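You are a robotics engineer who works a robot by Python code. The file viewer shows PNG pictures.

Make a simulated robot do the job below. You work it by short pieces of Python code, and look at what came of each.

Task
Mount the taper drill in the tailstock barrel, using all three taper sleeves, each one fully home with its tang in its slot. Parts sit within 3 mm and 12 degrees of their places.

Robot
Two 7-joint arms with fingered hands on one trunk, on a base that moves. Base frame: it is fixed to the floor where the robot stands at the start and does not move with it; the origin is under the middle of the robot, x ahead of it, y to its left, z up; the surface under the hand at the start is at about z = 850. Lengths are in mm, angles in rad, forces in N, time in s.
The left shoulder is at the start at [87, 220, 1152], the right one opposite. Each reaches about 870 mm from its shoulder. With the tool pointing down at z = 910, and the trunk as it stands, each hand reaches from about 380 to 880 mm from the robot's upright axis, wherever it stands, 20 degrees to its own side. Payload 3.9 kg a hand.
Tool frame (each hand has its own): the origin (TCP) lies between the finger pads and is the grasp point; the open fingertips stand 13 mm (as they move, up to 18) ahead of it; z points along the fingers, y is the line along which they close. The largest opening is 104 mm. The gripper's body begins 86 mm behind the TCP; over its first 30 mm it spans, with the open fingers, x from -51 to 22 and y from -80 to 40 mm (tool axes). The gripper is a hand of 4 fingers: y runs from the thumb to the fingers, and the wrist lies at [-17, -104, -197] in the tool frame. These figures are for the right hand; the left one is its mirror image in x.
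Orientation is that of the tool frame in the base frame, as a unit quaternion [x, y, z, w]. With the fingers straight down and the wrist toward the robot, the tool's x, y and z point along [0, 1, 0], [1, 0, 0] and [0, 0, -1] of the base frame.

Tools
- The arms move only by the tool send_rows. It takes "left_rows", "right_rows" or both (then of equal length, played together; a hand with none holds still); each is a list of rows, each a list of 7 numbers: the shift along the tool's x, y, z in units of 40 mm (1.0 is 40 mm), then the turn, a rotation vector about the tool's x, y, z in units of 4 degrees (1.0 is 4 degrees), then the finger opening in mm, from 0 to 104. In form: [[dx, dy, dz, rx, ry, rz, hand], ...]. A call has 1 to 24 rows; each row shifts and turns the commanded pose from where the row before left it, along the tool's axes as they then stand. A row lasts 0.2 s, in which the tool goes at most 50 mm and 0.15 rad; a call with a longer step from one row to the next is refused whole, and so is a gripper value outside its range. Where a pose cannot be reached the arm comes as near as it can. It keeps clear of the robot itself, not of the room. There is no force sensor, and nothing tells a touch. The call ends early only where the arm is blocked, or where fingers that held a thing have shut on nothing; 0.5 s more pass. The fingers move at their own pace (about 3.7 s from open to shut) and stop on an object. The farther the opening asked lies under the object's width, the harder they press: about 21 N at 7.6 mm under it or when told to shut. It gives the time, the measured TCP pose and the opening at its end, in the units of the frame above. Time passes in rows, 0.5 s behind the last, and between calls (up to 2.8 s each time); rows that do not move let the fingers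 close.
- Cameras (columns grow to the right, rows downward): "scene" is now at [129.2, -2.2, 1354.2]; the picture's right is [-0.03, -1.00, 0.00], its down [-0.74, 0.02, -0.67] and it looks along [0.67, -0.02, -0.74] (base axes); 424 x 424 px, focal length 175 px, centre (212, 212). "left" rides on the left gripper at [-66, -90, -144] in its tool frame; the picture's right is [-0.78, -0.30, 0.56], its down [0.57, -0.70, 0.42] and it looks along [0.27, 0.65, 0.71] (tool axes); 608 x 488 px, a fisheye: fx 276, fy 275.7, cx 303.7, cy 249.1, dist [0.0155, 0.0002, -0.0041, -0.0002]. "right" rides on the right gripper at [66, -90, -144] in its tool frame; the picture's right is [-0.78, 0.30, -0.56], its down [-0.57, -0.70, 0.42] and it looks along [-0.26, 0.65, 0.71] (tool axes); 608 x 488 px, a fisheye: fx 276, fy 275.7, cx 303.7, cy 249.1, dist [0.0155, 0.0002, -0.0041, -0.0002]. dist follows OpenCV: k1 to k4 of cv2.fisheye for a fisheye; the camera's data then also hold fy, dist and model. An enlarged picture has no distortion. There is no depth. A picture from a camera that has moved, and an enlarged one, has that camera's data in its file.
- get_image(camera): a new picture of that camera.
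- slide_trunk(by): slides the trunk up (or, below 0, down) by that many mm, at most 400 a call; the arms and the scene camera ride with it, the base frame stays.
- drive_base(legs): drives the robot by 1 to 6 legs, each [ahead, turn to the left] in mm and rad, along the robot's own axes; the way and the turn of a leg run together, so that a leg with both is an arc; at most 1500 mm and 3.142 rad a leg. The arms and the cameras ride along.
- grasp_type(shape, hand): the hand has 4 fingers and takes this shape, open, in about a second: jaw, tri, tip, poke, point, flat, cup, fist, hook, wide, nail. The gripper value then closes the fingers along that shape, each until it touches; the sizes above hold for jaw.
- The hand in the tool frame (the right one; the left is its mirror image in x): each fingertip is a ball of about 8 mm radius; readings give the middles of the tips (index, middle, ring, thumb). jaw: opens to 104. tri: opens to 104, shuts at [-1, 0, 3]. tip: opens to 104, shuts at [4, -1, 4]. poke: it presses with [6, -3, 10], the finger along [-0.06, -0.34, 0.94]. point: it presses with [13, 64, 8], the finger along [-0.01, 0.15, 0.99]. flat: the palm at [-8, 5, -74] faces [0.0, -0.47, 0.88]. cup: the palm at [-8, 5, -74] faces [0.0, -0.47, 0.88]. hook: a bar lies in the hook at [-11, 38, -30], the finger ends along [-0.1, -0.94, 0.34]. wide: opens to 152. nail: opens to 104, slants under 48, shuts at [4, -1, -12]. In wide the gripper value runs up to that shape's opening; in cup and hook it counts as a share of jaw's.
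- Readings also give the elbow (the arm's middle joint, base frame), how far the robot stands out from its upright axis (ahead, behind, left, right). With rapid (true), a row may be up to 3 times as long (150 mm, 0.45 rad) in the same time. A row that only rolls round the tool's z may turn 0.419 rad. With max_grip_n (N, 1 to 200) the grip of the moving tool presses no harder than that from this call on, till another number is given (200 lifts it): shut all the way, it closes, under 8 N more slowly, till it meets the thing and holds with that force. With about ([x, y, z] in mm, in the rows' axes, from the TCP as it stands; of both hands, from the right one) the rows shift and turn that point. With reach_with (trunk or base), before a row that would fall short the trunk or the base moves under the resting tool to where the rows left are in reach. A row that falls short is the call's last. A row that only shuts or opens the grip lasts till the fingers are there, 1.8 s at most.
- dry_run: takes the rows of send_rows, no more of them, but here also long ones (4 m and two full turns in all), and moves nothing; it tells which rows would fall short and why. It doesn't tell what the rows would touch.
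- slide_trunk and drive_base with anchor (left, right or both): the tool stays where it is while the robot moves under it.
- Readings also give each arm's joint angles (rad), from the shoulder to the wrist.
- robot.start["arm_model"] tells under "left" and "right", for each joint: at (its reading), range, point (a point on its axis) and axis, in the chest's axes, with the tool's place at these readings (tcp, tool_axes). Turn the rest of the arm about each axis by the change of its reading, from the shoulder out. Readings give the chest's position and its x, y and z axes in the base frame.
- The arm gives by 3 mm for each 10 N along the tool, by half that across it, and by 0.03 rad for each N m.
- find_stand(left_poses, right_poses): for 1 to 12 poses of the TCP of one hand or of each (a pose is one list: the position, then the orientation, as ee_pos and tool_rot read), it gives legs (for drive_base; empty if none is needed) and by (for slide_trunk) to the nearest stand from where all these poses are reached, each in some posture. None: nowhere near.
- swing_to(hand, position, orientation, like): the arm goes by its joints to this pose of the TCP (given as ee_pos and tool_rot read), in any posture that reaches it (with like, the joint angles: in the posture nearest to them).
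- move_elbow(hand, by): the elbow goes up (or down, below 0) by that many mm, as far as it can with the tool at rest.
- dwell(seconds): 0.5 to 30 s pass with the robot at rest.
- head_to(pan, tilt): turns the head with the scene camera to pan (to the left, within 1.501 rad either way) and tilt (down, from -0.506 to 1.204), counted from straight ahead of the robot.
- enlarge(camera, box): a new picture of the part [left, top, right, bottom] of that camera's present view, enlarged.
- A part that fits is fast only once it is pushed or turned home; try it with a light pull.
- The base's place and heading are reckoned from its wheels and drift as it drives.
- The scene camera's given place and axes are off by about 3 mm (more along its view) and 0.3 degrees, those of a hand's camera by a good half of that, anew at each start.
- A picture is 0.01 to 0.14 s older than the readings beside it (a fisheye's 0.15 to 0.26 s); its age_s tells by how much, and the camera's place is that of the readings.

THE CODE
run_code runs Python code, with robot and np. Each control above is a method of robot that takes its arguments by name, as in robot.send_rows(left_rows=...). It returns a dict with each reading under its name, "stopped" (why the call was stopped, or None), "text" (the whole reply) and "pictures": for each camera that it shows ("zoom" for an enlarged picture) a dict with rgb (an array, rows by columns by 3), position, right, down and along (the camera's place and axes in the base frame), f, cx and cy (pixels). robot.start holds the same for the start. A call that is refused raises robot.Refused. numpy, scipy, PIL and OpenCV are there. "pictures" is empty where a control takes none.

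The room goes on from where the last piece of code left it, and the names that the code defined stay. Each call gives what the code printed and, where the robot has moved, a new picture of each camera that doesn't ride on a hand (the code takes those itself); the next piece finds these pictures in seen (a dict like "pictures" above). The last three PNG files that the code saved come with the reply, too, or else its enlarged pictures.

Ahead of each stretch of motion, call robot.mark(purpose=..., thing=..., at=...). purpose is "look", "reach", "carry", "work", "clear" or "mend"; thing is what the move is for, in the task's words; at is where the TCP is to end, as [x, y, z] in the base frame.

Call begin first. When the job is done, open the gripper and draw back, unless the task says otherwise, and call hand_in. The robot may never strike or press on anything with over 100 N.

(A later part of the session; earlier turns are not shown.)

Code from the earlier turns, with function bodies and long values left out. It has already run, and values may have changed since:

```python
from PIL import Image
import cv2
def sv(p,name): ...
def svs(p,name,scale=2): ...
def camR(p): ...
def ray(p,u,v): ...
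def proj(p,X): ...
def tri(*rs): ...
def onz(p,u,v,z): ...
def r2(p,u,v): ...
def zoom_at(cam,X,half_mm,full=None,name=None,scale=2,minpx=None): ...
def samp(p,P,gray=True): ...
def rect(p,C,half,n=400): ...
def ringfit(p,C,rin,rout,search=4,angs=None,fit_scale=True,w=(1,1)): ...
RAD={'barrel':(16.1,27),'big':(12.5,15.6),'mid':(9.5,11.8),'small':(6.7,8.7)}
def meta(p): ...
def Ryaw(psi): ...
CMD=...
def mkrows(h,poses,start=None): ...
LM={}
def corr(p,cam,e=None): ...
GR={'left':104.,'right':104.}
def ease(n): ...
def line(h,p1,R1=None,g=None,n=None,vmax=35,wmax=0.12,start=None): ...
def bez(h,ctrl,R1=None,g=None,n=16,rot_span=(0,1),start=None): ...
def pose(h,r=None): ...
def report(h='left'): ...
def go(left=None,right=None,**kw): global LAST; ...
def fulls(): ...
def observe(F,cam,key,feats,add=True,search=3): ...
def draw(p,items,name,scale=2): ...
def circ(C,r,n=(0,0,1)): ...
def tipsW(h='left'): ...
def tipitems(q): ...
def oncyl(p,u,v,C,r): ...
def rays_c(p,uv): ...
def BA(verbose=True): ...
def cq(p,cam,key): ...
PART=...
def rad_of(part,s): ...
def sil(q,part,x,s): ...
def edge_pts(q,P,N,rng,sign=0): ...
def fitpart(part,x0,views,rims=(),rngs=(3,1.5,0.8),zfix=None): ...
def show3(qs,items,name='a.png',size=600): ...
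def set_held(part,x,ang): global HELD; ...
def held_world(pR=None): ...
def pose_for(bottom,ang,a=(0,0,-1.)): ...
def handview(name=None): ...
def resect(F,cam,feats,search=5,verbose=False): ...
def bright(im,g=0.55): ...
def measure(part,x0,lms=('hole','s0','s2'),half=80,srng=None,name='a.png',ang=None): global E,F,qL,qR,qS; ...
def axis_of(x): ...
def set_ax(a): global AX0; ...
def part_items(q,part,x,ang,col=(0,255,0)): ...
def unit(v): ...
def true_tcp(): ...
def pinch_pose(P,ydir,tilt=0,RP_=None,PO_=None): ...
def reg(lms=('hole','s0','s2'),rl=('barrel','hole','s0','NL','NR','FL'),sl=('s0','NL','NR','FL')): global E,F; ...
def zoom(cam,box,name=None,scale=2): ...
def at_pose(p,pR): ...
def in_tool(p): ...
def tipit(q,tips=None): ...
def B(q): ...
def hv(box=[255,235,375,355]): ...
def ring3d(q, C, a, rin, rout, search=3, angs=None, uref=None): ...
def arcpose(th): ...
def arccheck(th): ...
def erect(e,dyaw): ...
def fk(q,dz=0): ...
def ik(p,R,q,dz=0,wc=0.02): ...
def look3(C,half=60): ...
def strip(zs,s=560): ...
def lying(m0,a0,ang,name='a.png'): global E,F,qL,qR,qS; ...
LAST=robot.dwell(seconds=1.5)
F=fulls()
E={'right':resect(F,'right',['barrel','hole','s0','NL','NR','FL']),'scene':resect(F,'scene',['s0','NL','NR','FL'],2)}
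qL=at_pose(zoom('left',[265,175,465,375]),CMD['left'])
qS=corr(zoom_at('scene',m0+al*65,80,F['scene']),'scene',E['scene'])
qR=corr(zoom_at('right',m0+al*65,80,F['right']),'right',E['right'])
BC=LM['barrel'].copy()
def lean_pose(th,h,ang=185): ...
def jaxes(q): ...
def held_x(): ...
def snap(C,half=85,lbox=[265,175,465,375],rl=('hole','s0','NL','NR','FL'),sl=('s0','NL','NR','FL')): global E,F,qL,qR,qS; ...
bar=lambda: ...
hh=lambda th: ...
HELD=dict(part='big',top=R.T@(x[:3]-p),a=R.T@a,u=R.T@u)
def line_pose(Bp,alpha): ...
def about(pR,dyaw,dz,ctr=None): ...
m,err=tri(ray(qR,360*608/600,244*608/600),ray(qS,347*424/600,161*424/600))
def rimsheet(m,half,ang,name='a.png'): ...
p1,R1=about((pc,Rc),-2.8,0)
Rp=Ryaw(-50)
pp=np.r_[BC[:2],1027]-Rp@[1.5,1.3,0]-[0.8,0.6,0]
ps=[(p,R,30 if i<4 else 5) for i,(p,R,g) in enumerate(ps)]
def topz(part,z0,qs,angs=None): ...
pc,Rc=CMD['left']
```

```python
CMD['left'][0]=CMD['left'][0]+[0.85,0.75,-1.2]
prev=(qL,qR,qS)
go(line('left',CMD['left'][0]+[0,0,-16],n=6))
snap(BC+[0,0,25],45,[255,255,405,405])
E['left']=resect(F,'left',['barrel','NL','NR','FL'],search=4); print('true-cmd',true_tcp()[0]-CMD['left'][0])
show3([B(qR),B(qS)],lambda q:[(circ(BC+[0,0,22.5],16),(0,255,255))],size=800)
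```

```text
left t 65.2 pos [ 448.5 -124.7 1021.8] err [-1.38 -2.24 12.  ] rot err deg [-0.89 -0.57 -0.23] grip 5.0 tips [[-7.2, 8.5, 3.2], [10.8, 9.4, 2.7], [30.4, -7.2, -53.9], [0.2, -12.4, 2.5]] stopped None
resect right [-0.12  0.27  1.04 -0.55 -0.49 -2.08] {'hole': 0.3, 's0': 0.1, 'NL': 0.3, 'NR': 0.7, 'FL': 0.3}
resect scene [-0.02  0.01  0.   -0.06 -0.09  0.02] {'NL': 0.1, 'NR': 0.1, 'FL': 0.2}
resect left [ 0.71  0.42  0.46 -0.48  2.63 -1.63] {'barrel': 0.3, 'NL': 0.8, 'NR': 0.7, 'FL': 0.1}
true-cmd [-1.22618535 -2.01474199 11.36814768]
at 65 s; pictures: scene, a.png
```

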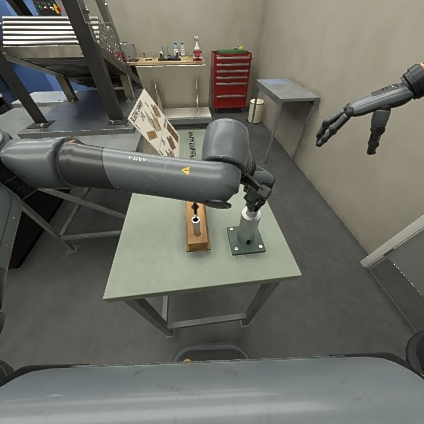

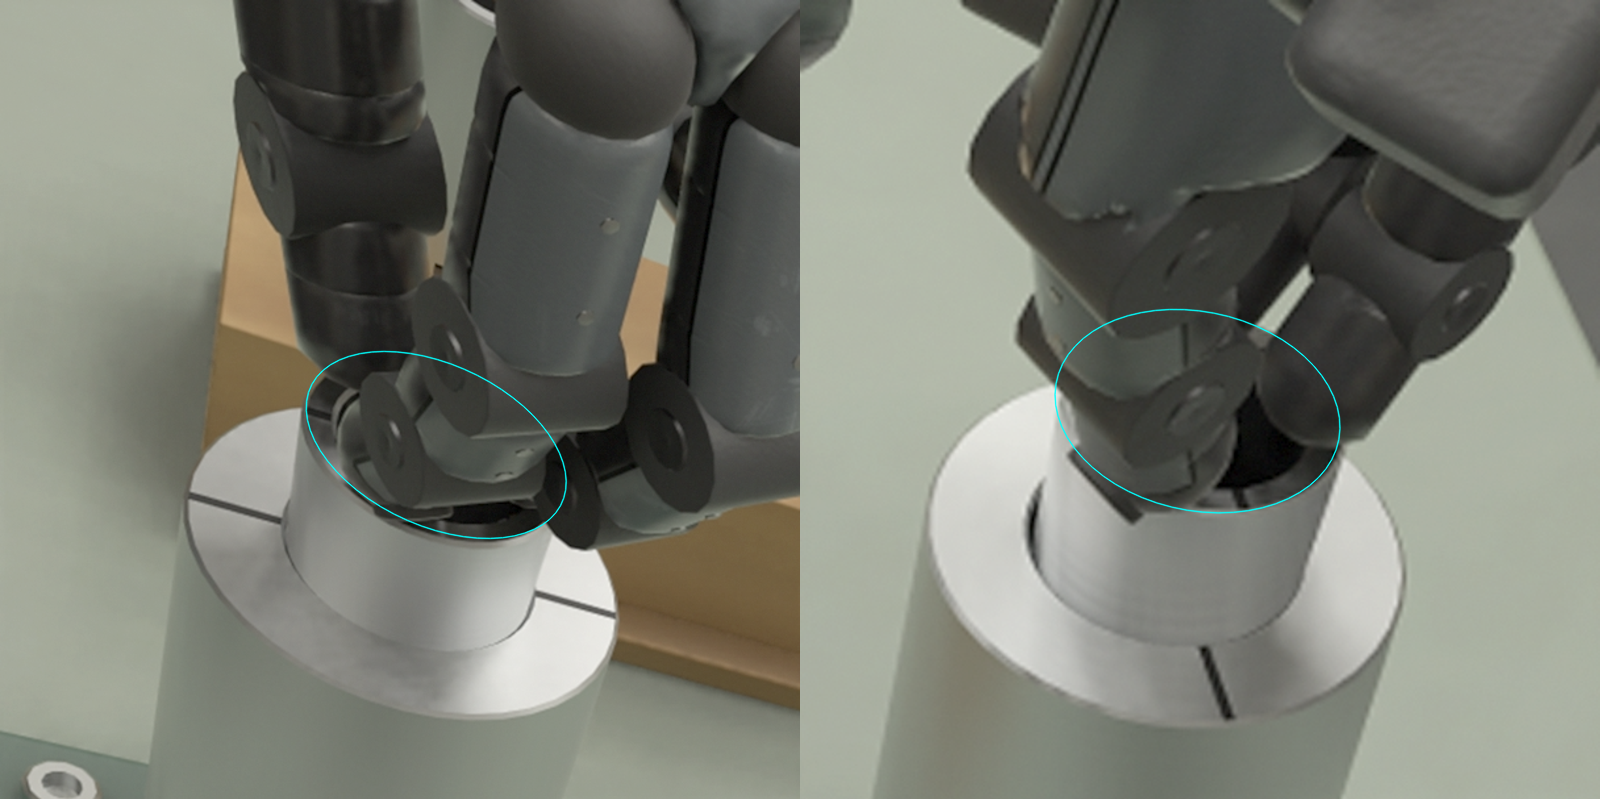

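```python
def pinch_frame(D):
    yi=D/2+5.2; xi=np.interp(yi,[8,20,59],[-7.6,-8.5,-11.6]); yi=np.sqrt(yi**2-(xi/2)**2)
    y=unit([xi,2*yi,1.0]); xx=unit(np.cross(y,[0,0,1]))
    return np.array([xx,y,np.cross(xx,y)]).T,np.array([xi/2,-0.4,3.4])
RP,PO=pinch_frame(24.2); print(PO,RP.round(3))
pg,Rg=pinch_pose(LM['mid']-[0,0,13],38)
pc,Rc=CMD['left']
up1=line('left',pc+[0,6,42],n=4)
ps=bez('left',[[450,-60,1068],pg+[0,0,95],pg+[0,0,27]],Rg,g=42,n=20,start=up1[-1][:2],rot_span=(0,.92))
print(max(np.linalg.norm(r[3:6]) for r in mkrows('left',up1+ps))*np.radians(4))
d=robot.dry_run(left_rows=mkrows('left',up1[-1:]+ps[1::2]+[(pg,Rg,0),(pg+[0,0,70],Rg,0),(*pinch_pose([450,-20,1115],-10),0),(*pinch_pose([452,-123,1120],-62),0)])); print(d['text'])
if d['text'].startswith('every row'):
    robot.mark(purpose='reach',thing='middle taper sleeve',at=[float(v) for v in pg])
    go(up1)
    LAST=robot.grasp_type(shape='tip',hand='left'); GR['left']=104
    snap(BC+[0,0,25],40,[255,255,405,405])
    E['left']=resect(F,'left',['barrel','NL','NR','FL'],search=4); print('true-cmd',true_tcp()[0]-CMD['left'][0])
    qL=corr(zoom_at('left',BC+[0,0,22],35,F['left']),'left',E['left'])
    zb=topz('big',1010.3,(qL,qR,qS))
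    rimsheet(BC+[0,0,22.3],24,5)
    go(ps)
```

```text
[-4.14875 -0.4      3.4    ] [[ 0.971 -0.24   0.007]
 [ 0.24   0.97  -0.028]
 [-0.     0.029  1.   ]]
0.1478321440125045
every row is in reach
left fingertips at the last pose, as now bent (base frame): [[455.0, -131.0, 1122.0], [470.0, -121.0, 1122.0], [472.0, -94.0, 1178.0], [447.0, -112.0, 1121.0]]
left t 66.6 pos [ 450.6 -116.  1054. ] err [0.72 0.46 2.2 ] rot err deg [-0.11 -0.04 -0.12] grip 4.8 tips [[-8.5, 10.5, 4.1], [11.0, 11.1, 4.4], [30.4, -7.2, -53.9], [0.2, -12.4, 2.5]] stopped None
resect right [-0.49  0.26  0.86 -1.97 -0.29 -1.17] {'hole': 0.6, 's0': 0.4, 'NL': 0.1, 'NR': 0.6, 'FL': 0.4}
resect scene [ 0.    0.   -0.   -0.03 -0.    0.  ] {'NL': 0.3, 'NR': 0.2, 'FL': 0.3}
resect left [-0.36  0.6   0.39  1.03  1.04 -0.08] {'barrel': 0.3, 'NL': 0.3, 'NR': 0.4, 'FL': 0.3}
true-cmd [-0.3566878   0.22603522  1.00075464]
big proud of barrel 23.15 off-axis [0.04 0.13] scale 1.001 line 5.5 203
big proud of barrel 22.45 off-axis [ 0.41 -0.01] scale 1.004 line 5.5 150
big proud of barrel 22.73 off-axis [0.06 0.16] scale 0.998 line 5.2 136
left t 77.4 pos [445.7  39.3 987.7] err [ 1.08 -1.   -0.14] rot err deg [-0.13  0.03 -0.16] grip 41.1 tips [[-9.5, 27.9, 2.8], [11.0, -2.6, -46.3], [30.4, -7.2, -53.9], [0.3, -28.4, 2.8]] stopped None
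at 77 s; pictures: scene, a.png
```

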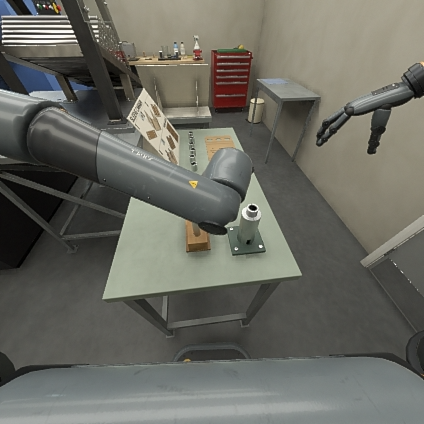

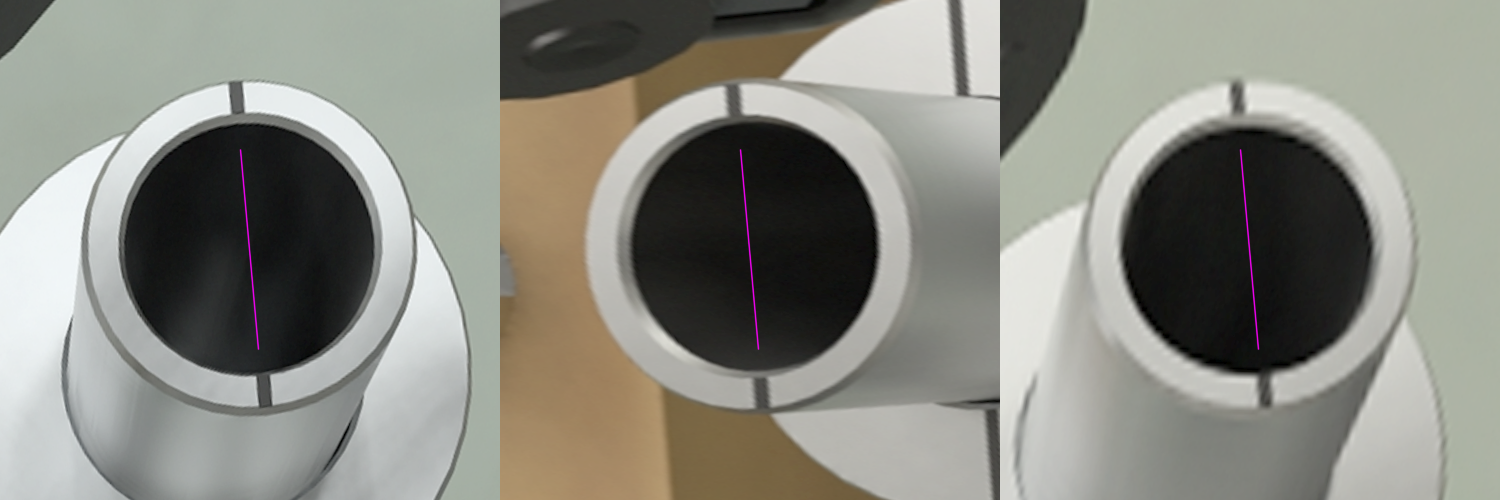

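```python
print(LAST['text'])
snap(LM['mid']+[0,0,-5],55,[265,255,405,395],rl=('barrel','s0','NL','NR','FL'))
svs(F['left'],'b.png',1.4)
E['left']=resect(F,'left',['hole','small','s0','mid'],search=4,verbose=True); print('true-cmd',true_tcp()[0]-CMD['left'][0])
for q in(qL,qR):
    c,sc,u,ql=ring3d(q,LM['mid'],[0,0,-1.],*RAD['mid']); print((c-LM['mid']).round(2),sc,np.degrees(np.arctan2(u[1],u[0]))%180,ql)
x=np.r_[LM['mid'],0,0]; pc,Rc=CMD['left']
def tips2(q,tips=None):
    pc,Rc=CMD['left']; return [(circ(pc+Rc@t,r,pc+Rc@t-q['position']),(255,0,0)) for t,r in zip(np.array(LAST['left_fingertips'])[[0,3]] if tips is None else np.array(tips),(7.3,8.6))]
show3([B(qL),B(qR)],lambda q:part_items(q,'mid',x,105)+tips2(q,[[-9.2,28,4],[0,-28.8,2.8]]),size=850)
```

```text
clock: 77.4
left_ee_pos: [445.7, 39.3, 987.7]
left_tool_rot: [0.328, 0.945, 0.011, 0.008]
left_grip_width: 41.1
left_shape: tip
left_fingertips: [[-9.5, 27.9, 2.8], [11.0, -2.6, -46.3], [30.4, -7.2, -53.9], [0.3, -28.4, 2.8]]
left_joint angles: [1.955, 0.817, -1.642, 2.292, 1.545, -1.751, 2.702]
left_elbow: [335.4, 296.9, 1300.3]
right_ee_pos: [549.1, -360.1, 1135.5]
right_tool_rot: [0.242, 0.97, -0.002, 0.002]
right_grip_width: 103.8
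right_shape: jaw
right_fingertips: [[11.2, 58.8, 3.6], [-11.8, 60.1, 3.8], [-35.1, 60.2, -0.1], [0.4, -60.2, 0.9]]
right_joint angles: [0.967, 1.518, -0.417, 1.59, 2.091, -1.548, -0.627]
right_elbow: [195.0, -486.6, 1194.4]
left joints allow a turn about the tool's z of: [0.698, -0.349]
trunk travel left (down, up): [-597.0, 343.0]
robot x, y, heading: [4.6, -1.4, 0.006]
stands out: [622.0, 235.0, 369.0, 551.0]
chest position: [0.8, 0.2, 1143.3]
chest axes: [[1.0, 0.0, -0.0003], [0.0, 1.0, 0.0002], [0.0003, -0.0002, 1.0]]
head pan, tilt: [-0.028, 0.834]
resect right [-0.4   0.19  0.49 -1.79 -0.35 -1.16] {'barrel': 0.2, 's0': 0.1, 'NL': 0.5, 'FL': 0.3}
resect scene [-0.01  0.02 -0.01 -0.04 -0.06  0.02] {'s0': 0.3, 'NL': 0.3, 'NR': 0.1, 'FL': 0.3}
left hole [-0.49 -1.02  0.  ] 0.994 98
left small [-0.85 -1.16  0.  ] 0.993 238
left s0 [-1.98 -1.17  0.  ] 1.014 160
left mid [ 0.08 -1.11  0.  ] 0.99 114
resect left [-0.83 -0.26 -0.28  0.67 -0.28 -0.28] {'hole': 0.3, 'small': 0.4, 's0': 0.0, 'mid': 0.3}
true-cmd [ 0.01852669 -0.17410705  2.14024037]
[-0.1  -1.22  0.  ] 0.9869972783603194 105.00000000000001 107.49995047367051
[ 0.09 -0.69  0.  ] 0.9542039217903884 105.5 66.6876612102334
at 77 s; pictures: b.png, a.png
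```

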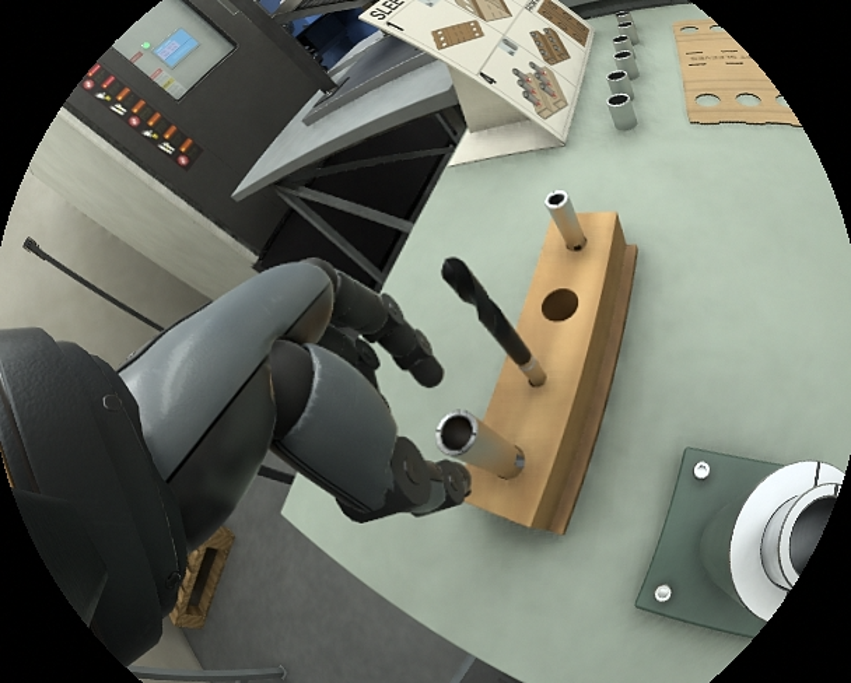

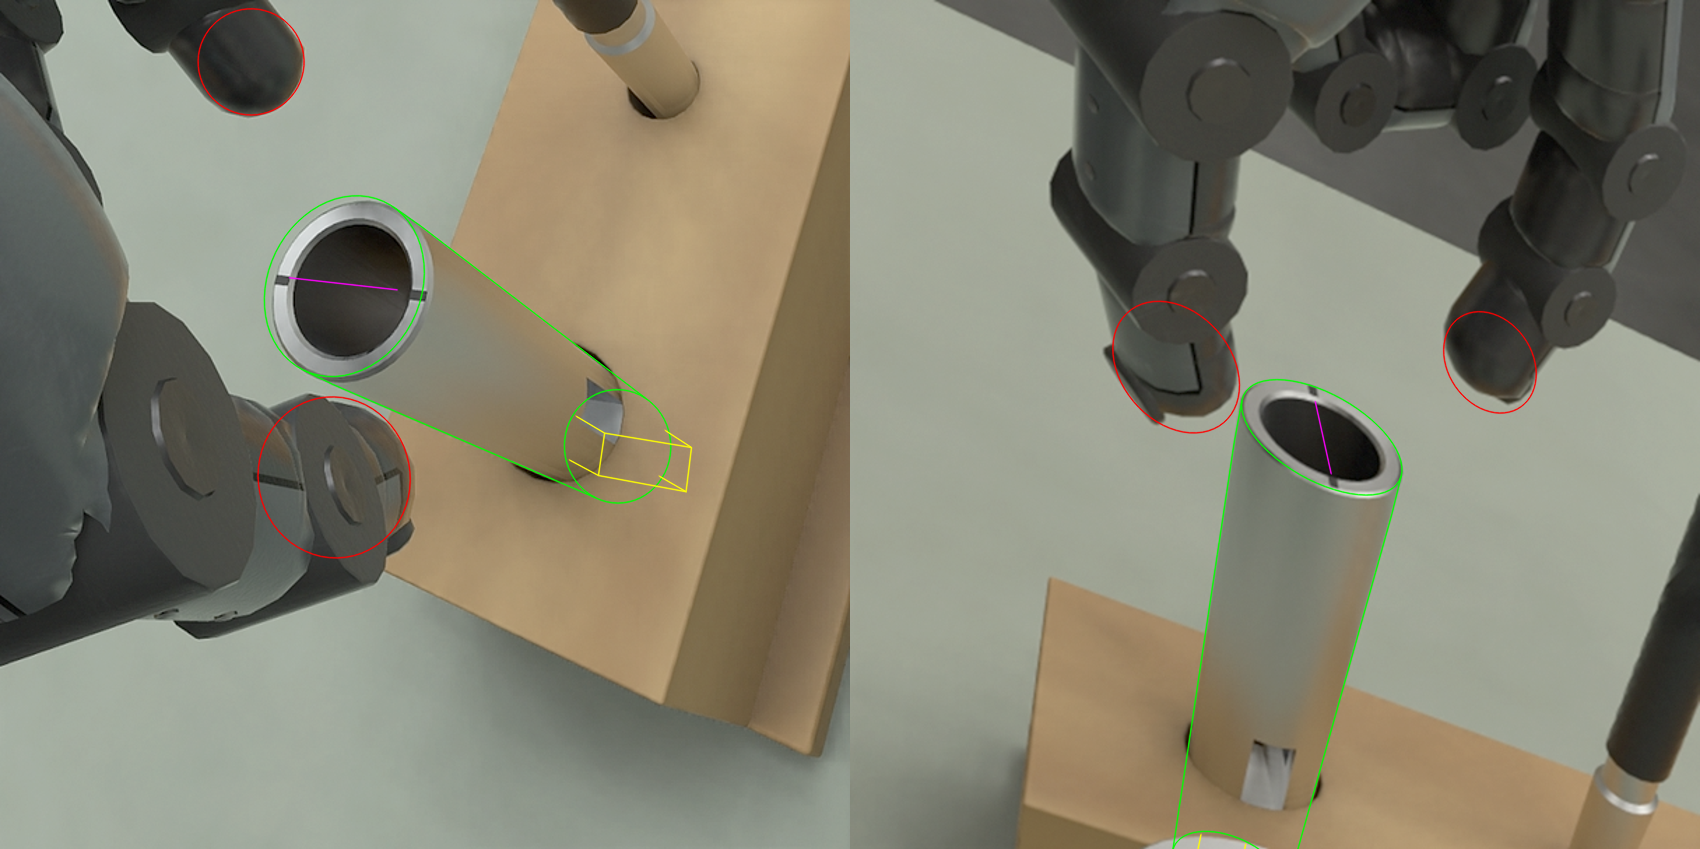

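```python
CMD['left'][0]=CMD['left'][0]+[0,-0.1,1.5]
ps=line('left',pg,g=33,n=4); ps+=[(pg,Rg,0)]
go(ps)
def inhand(part,depth):
    z=zoom('left',[265,255,365,355]); q=in_tool(z); top=PO-RP[:,2]*depth
    c,sc,u,ql=ring3d(q,top,RP[:,2],*RAD[part],search=4)
    c2=q['position']+(c-q['position'])/sc
    print('rim in pinch frame',(RP.T@(c-PO)).round(2),'scale',round(sc,3),'by scale',(RP.T@(c2-PO)).round(2),'line',round(np.degrees(np.arctan2(u@RP[:,0],u@RP[:,1]))%180,1),round(ql))
    return z
H=[inhand('mid',13)]
F=fulls(); HR=[zoom_at('right',LM['mid']+[0,0,-15],55,F['right'])]
LAST=robot.dwell(seconds=1.2); report()
H.append(inhand('mid',13)); HR.append(zoom_at('right',LM['mid']+[0,0,-15],55,F['right']))
Image.fromarray(np.vstack([strip(H),strip(HR)])).save('a.png')
```

```text
left t 80.3 pos [443.8  40.9 960.7] err [-0.82  0.6  -0.14] rot err deg [-0.09  0.14 -0.16] grip 18.2 tips [[-7.5, 16.1, 4.3], [10.9, -3.4, -54.8], [29.9, -5.7, -62.9], [2.7, -15.0, 1.7]] stopped None
rim in pinch frame [  1.77   1.58 -13.  ] scale 1.001 by scale [  1.7    1.52 -13.1 ] line 64.6 54
left t 81.5 pos [443.5  40.8 960.3] err [-1.12  0.5  -0.54] rot err deg [-0.09  0.14 -0.16] grip 18.2 tips [[-7.5, 16.1, 4.3], [10.6, -3.1, -57.7], [30.5, -4.7, -64.2], [2.3, -16.5, 1.8]] stopped None
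rim in pinch frame [  1.19   1.82 -13.  ] scale 0.997 by scale [  1.44   2.06 -12.6 ] line 67.1 73
at 82 s; pictures: scene, a.png
```

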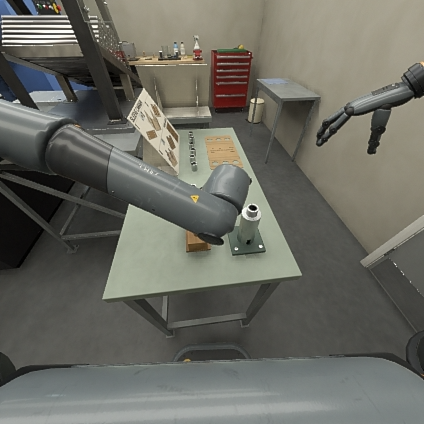

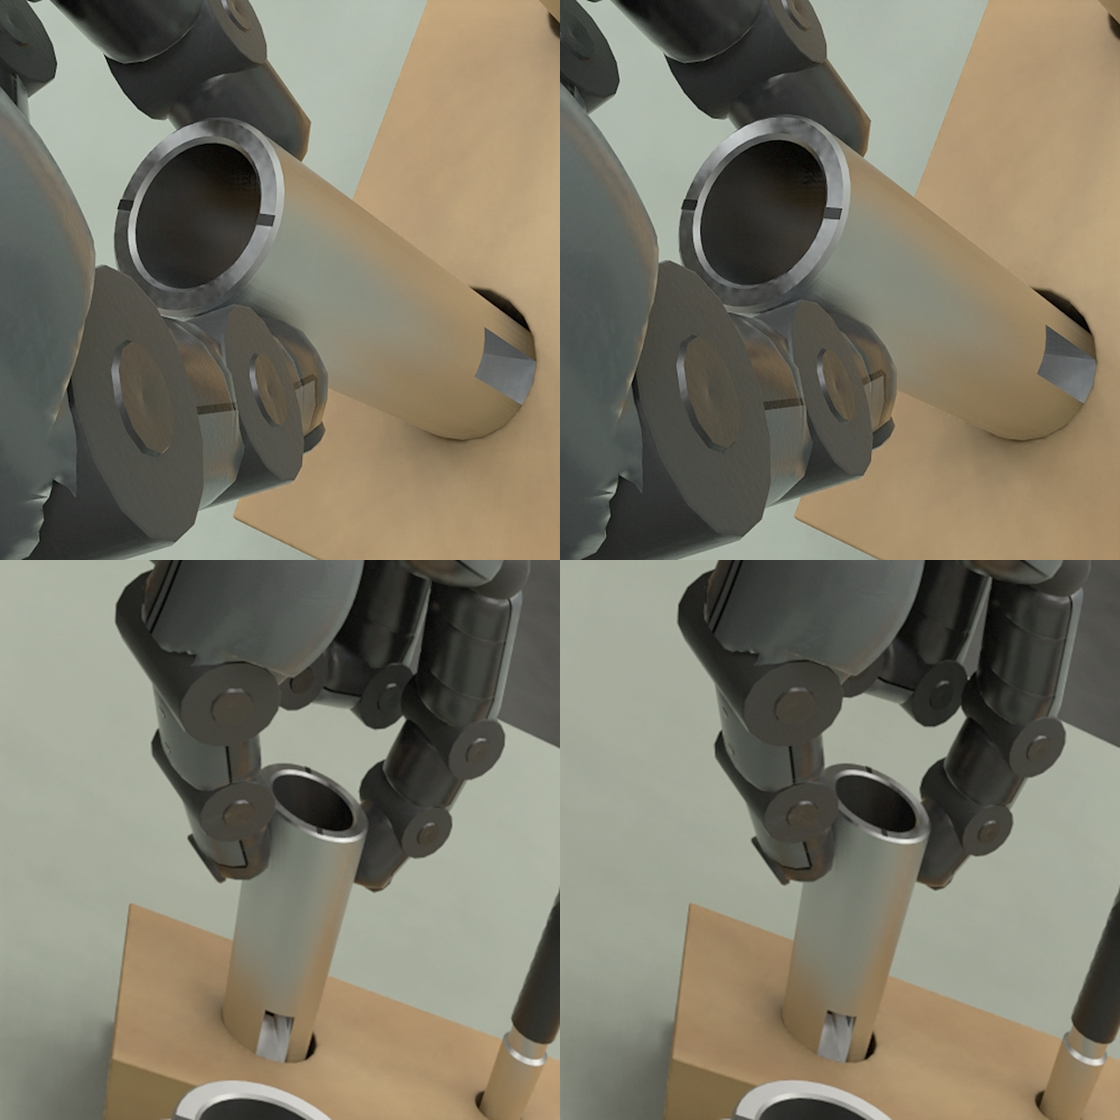

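```python
robot.mark(purpose='carry',thing='middle taper sleeve',at=[452,-123,1022])
yd=np.array([np.cos(np.radians(38)),np.sin(np.radians(38)),0])
go(line('left',pg+yd*2+[0,0,20],n=4))
H.append(inhand('mid',13)); HR.append(zoom_at('right',LM['mid']+[0,0,-15],55,F['right']))
Image.fromarray(np.vstack([strip(H[-2:]),strip(HR[-2:])])).save('a.png')
```

```text
left t 82.6 pos [447.   42.3 980.2] err [ 0.81  0.77 -0.64] rot err deg [-0.09  0.14 -0.16] grip 18.2 tips [[-7.5, 16.1, 4.3], [10.7, -1.7, -57.3], [30.4, -4.8, -64.9], [-0.5, -15.7, 1.5]] stopped None
rim in pinch frame [  0.17   1.58 -13.  ] scale 0.998 by scale [  0.33   1.73 -12.75] line 71.1 70
at 83 s; pictures: scene, a.png
```

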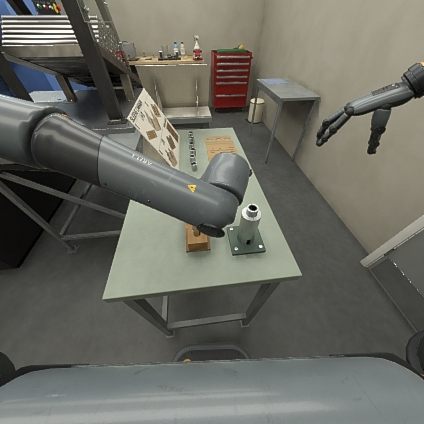

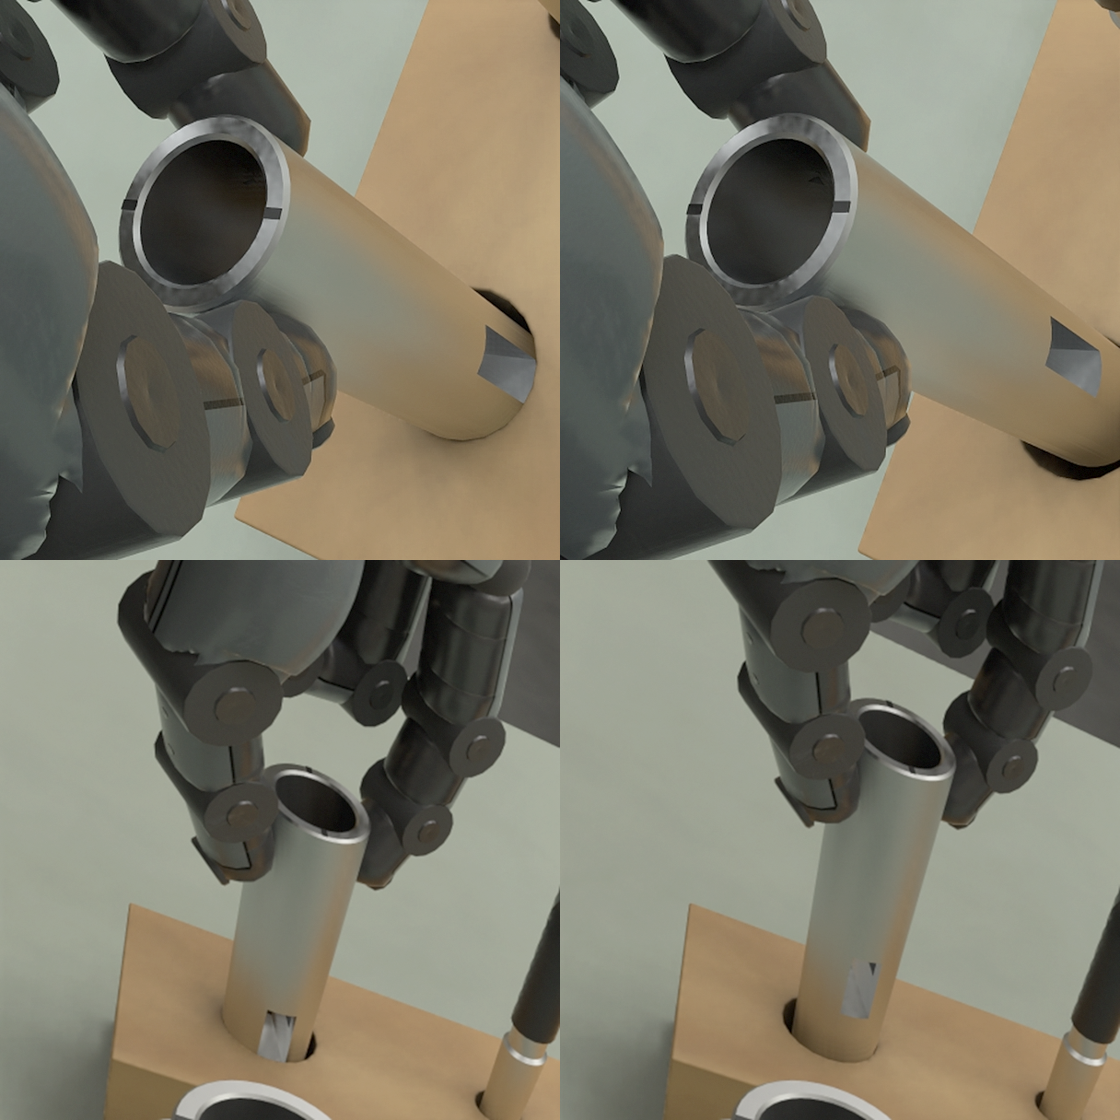

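```python
go(line('left',pg+yd*2+[0,0,35],n=4))
H.append(inhand('mid',13)); HR.append(zoom_at('right',LM['mid']+[0,0,-15],55,F['right']))
Image.fromarray(np.vstack([strip(H[-2:]),strip(HR[-2:])])).save('b.png')
pc,Rc=CMD['left']; top=pc+Rc@(PO+RP@[0.2,1.6,-12.8])
snap(top-[0,0,55],65,[265,255,405,395],rl=('barrel','s0','hole','NL','NR','FL'))
rr=[ring3d(q,top,[0,0,-1.],*RAD['mid']) for q in(qL,qR)]
for r in rr: print(r[0],r[1],np.degrees(np.arctan2(r[2][1],r[2][0]))%180)
ang=np.degrees(np.arctan2(rr[0][2][1],rr[0][2][0]))%180
x=fitpart('mid',[*top,-20,-20],[(qL,np.linspace(25,95,25)),(qR,np.linspace(22,95,25))],[(qL,rr[0][0]),(qR,rr[1][0])])
show3([B(qL),B(qR)],lambda q:part_items(q,'mid',x,ang),size=800)
```

```text
left t 83.7 pos [447.2  41.4 995.5] err [ 1.01 -0.13 -0.34] rot err deg [-0.09  0.14 -0.16] grip 18.2 tips [[-7.5, 16.1, 4.3], [10.7, -1.7, -57.3], [30.4, -4.8, -64.9], [-0.5, -15.7, 1.5]] stopped None
rim in pinch frame [  0.16   1.54 -13.  ] scale 0.999 by scale [  0.23   1.6  -12.9 ] line 71.4 66
resect right [-0.41  0.33  0.76 -1.89 -0.48 -1.16] {'barrel': 0.1, 's0': 0.1, 'hole': 0.1, 'NL': 0.3, 'FL': 0.1}
resect scene [-0.    0.02 -0.01 -0.06 -0.03  0.03] {'s0': 0.4, 'NL': 0.3, 'NR': 0.1, 'FL': 0.3}
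[ 450.44515919   39.95311115 1005.25518621] 1.001979384068212 109.25
[ 451.18433781   38.65104283 1005.25518621] 0.9950759539609633 86.75
mid top [ 450.12   41.16 1003.77] tilt mrad [ -2.8 -58.6] bottom [449.81  34.61 891.96] dr -0.24 [(22, 25), (23, 24), (18, 25), (24, 25)]
at 84 s; pictures: scene, b.png, a.png
```

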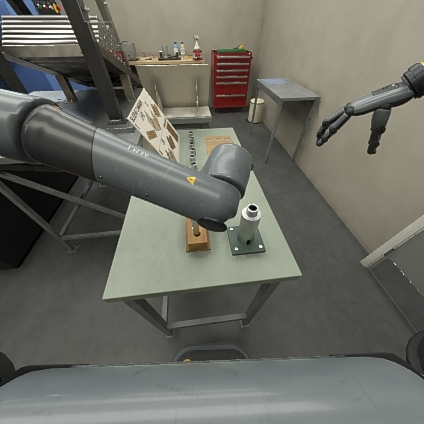

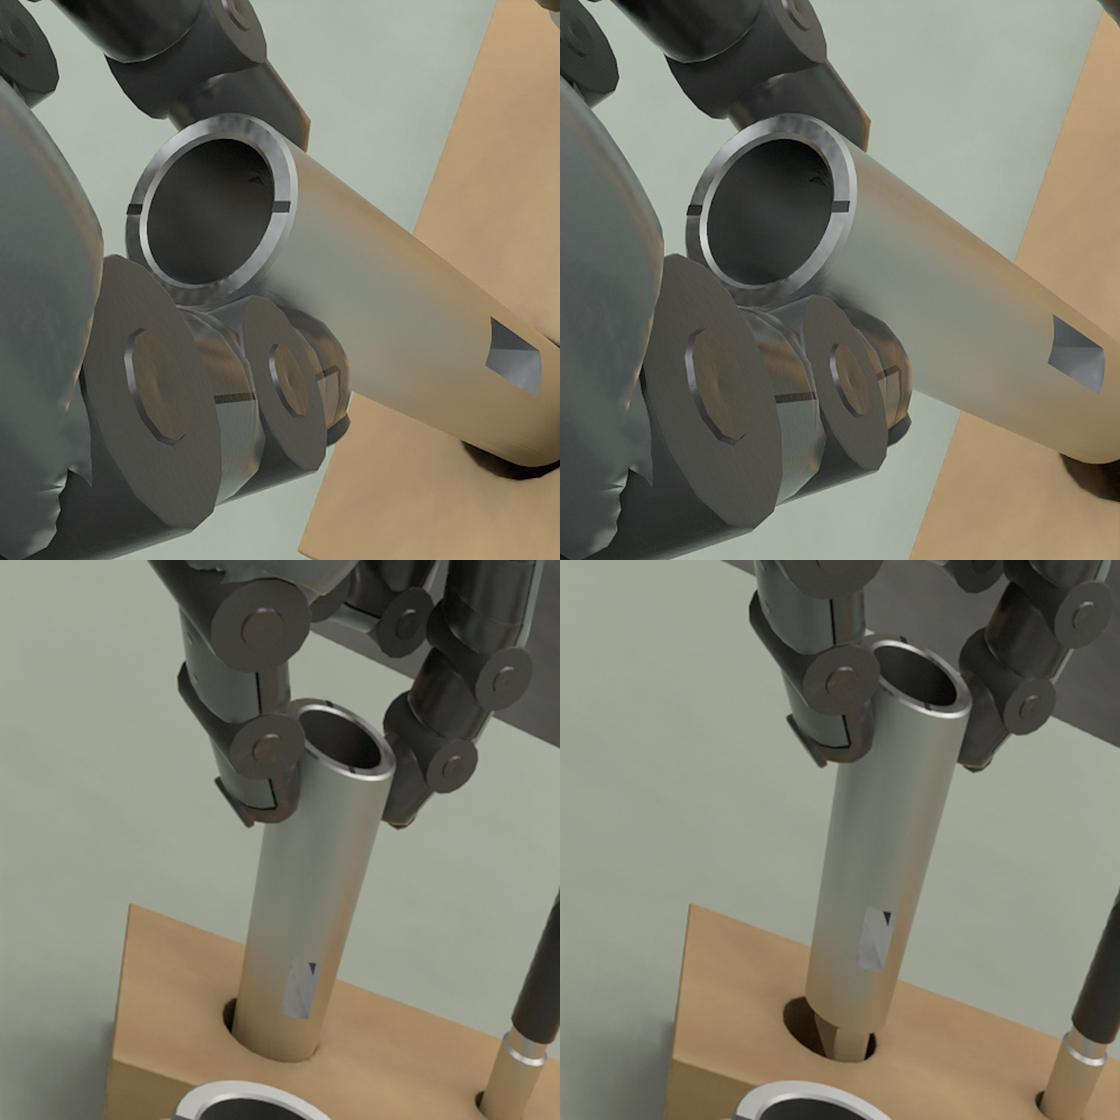

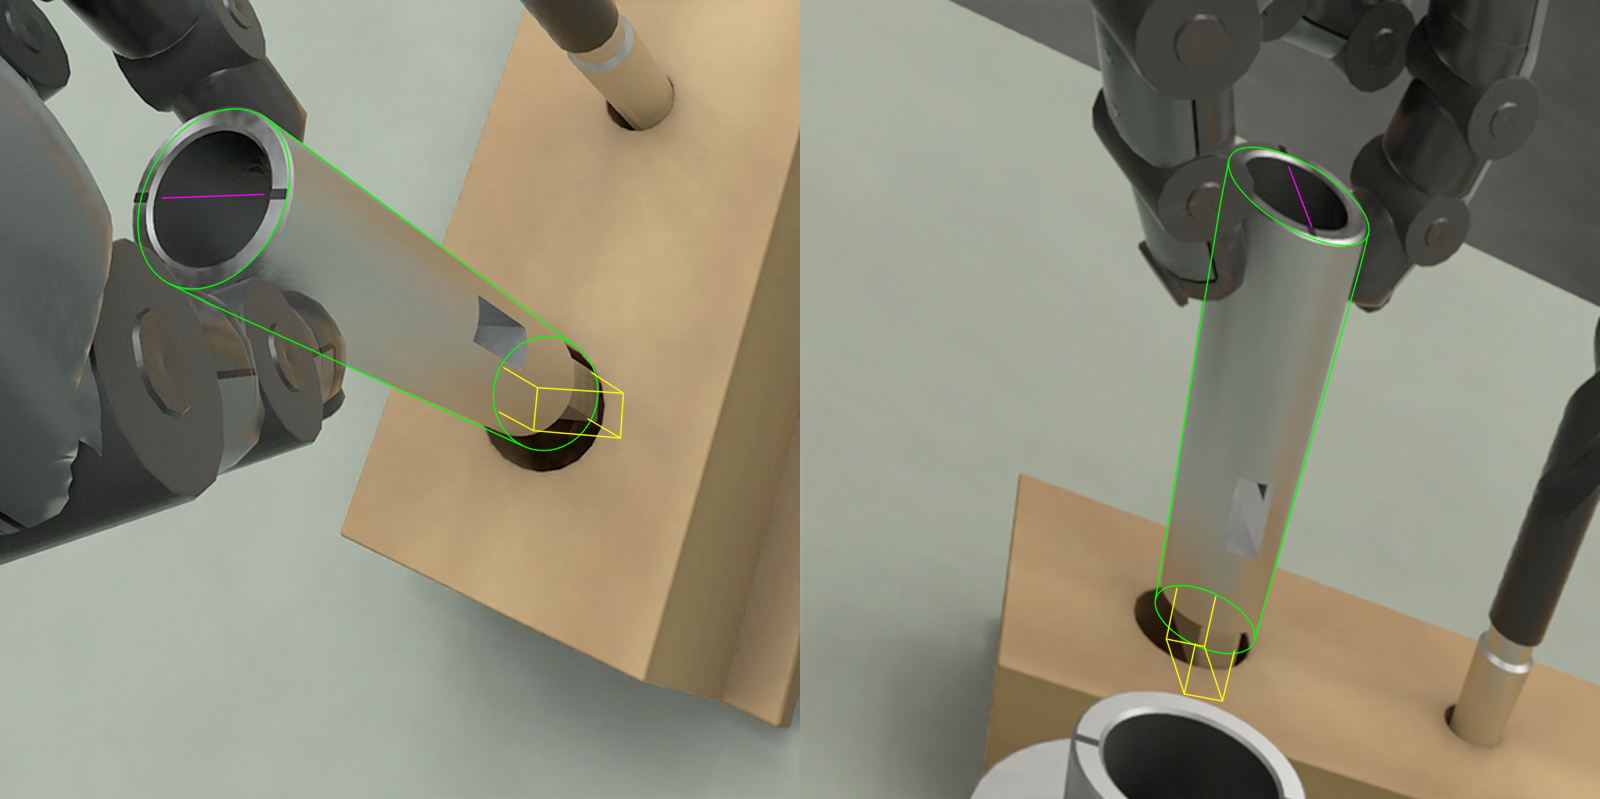

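```python
x=np.array([450.4,40.0,1005.2,-5,-40]); set_held('mid',x,109.3)
TOPB=BC+[0.1,0.1,22.6]
pT,RT=pose_for(TOPB+[0,0,9],5.4); print(pT,RT.round(2))
pc,Rc=CMD['left']
ps=bez('left',[pc+[0,3,150],[452,20,1165],pT+[0,10,60],pT],RT,n=24,rot_span=(0.04,0.97))
print(max(np.linalg.norm(r[3:6]) for r in mkrows('left',ps))*np.radians(4))
print([(p+R@(HELD['top']+HELD['a']*112)-TOPB).round().tolist() for p,R,g in ps])
d=robot.dry_run(left_rows=mkrows('left',ps)); print(d['text'])
if d['text'].startswith('every row'):
    go(ps)
    H.append(inhand('mid',13))
    x,ang=held_world()
    snap(TOPB+[0,0,55],75,[265,255,415,405],rl=('barrel','s0','hole','NL','NR','FL'),sl=('barrel','NL','NR','FL'))
    show3([B(qL),B(qR),B(qS)],lambda q:part_items(q,'mid',x,ang)+[(circ(TOPB,11.9),(255,0,0))])
```

```text
held {'part': 'mid', 'top': array([-4.32 ,  1.651, -9.291]), 'a': array([-0.014, -0.063,  0.998]), 'u': array([0.843, 0.536, 0.045])}
[ 454.76259416 -118.96074427 1122.31320579] [[ 0.79  0.61  0.05]
 [ 0.62 -0.79 -0.04]
 [ 0.01  0.06 -1.  ]]
0.1244648868368149
[[-2.0, 158.0, -116.0], [-2.0, 158.0, -112.0], [-2.0, 158.0, -105.0], [-2.0, 158.0, -96.0], [-2.0, 158.0, -85.0], [-3.0, 157.0, -72.0], [-3.0, 156.0, -57.0], [-3.0, 154.0, -41.0], [-3.0, 151.0, -24.0], [-3.0, 146.0, -7.0], [-3.0, 137.0, 10.0], [-2.0, 125.0, 24.0], [-2.0, 110.0, 35.0], [-1.0, 92.0, 42.0], [-1.0, 75.0, 45.0], [-1.0, 58.0, 46.0], [-0.0, 42.0, 44.0], [-0.0, 29.0, 40.0], [-0.0, 17.0, 35.0], [-0.0, 9.0, 28.0], [-0.0, 4.0, 20.0], [-0.0, 1.0, 14.0], [-0.0, 0.0, 10.0], [0.0, 0.0, 9.0]]
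every row is in reach
left fingertips at the last pose, as now bent (base frame): [[458.0, -137.0, 1119.0], [459.0, -109.0, 1179.0], [472.0, -95.0, 1186.0], [445.0, -107.0, 1119.0]]
left t 89.0 pos [ 455.2 -118.5 1123.1] err [0.44 0.46 0.79] rot err deg [ 0.01  0.09 -0.12] grip 17.9 tips [[-7.5, 16.1, 4.3], [10.7, -1.7, -57.3], [30.4, -4.8, -64.9], [0.8, -15.0, 1.7]] stopped None
rim in pinch frame [  0.47   0.69 -13.  ] scale 1.006 by scale [ -0.04   0.21 -13.82] line 70.6 54
resect right [-0.38  0.42  0.88 -1.97 -0.44 -1.22] {'barrel': 0.2, 's0': 0.2, 'hole': 0.2, 'NL': 0.1, 'NR': 0.7, 'FL': 0.4}
resect scene [ 0.01  0.   -0.01 -0.07  0.02  0.  ] {'barrel': 0.7, 'NL': 0.3, 'NR': 0.4, 'FL': 0.4}
at 89 s; pictures: scene, a.png
```

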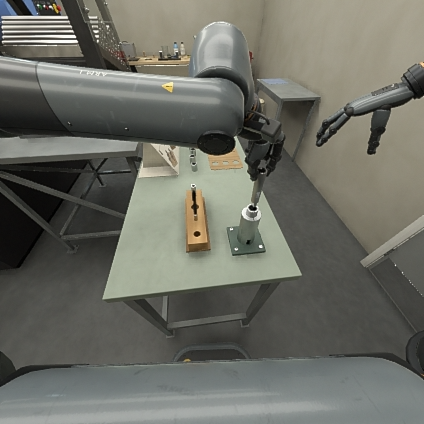

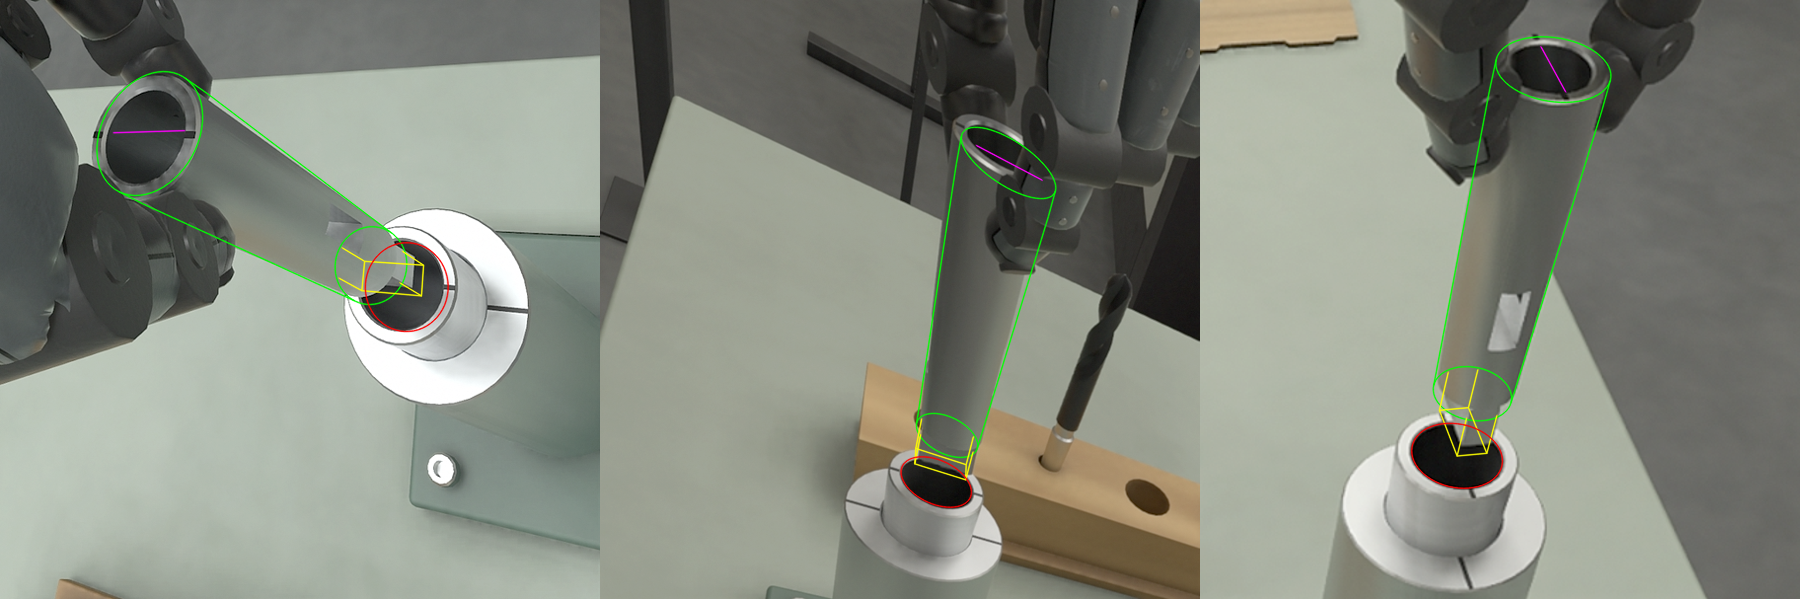

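```python
E['left']=resect(F,'left',['barrel','NL','NR','FL'],search=4); print('true-cmd',true_tcp()[0]-CMD['left'][0])
qL=corr(zoom('left',[265,255,415,405]),'left',E['left'])
rr=[ring3d(q,x[:3]+[0,0,1],[0,0,-1.],*RAD['mid'],search=2) for q in(qL,qS)]
for r in rr: print(r[0],r[1],np.degrees(np.arctan2(r[2][1],r[2][0]))%180,r[3])
ang=np.degrees(np.arctan2(rr[0][2][1],rr[0][2][0]))%180
PART['mid'].update(L=110.5,tang=14.5,rs=9.8,r0=12.1)
x=fitpart('mid',x+[0,0,1,0,0],[(qL,np.linspace(25,75,25)),(qR,np.linspace(35,93,25)),(qS,np.linspace(28,93,25))],[(qL,rr[0][0]),(qS,rr[1][0])],rngs=(2,1.2,.7))
print('bottom rel',x[:3]+axis_of(x)*110.5-TOPB)
def closeup(part,x,ang,TOP,rb,half=25):
    qs=[corr(zoom_at(c,TOP+[0,0,10],half,F[c]),c,E[c]) for c in('left','right','scene')]
    Image.fromarray(np.vstack([np.hstack([draw(B(q),it(q),None,560/q['rgb'].shape[0])[:555,:555] for q in qs]) for it in(lambda q:[],lambda q:part_items(q,part,x,ang)+[(circ(TOP,rb),(255,0,0))])])).save('b.png')
closeup('mid',x,ang,TOPB,11.9)
```

```text
resect left [ 1.26  0.17 -0.82  0.91  2.47 -0.22] {'barrel': 0.2, 'NL': 0.2, 'NR': 0.2, 'FL': 0.4}
true-cmd [-1.11954406  0.11250578 -0.11098699]
[ 449.88628405 -121.14333067 1132.62907411] 1.0171393283193106 4.5 48.81205796803624
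[ 449.59584387 -120.75149345 1132.62907411] 1.0402970675139571 132.0 34.20214721555156
mid top [ 449.77 -121.06 1132.58] tilt mrad [ 29.7 -22.3] bottom [ 453.05 -123.53 1022.16] dr 0.01 [(17, 25), (24, 25), (18, 25), (25, 25), (25, 25), (25, 25)]
bottom rel [ 1.13861608 -0.99131918 11.52660732]
at 89 s; pictures: b.png
```

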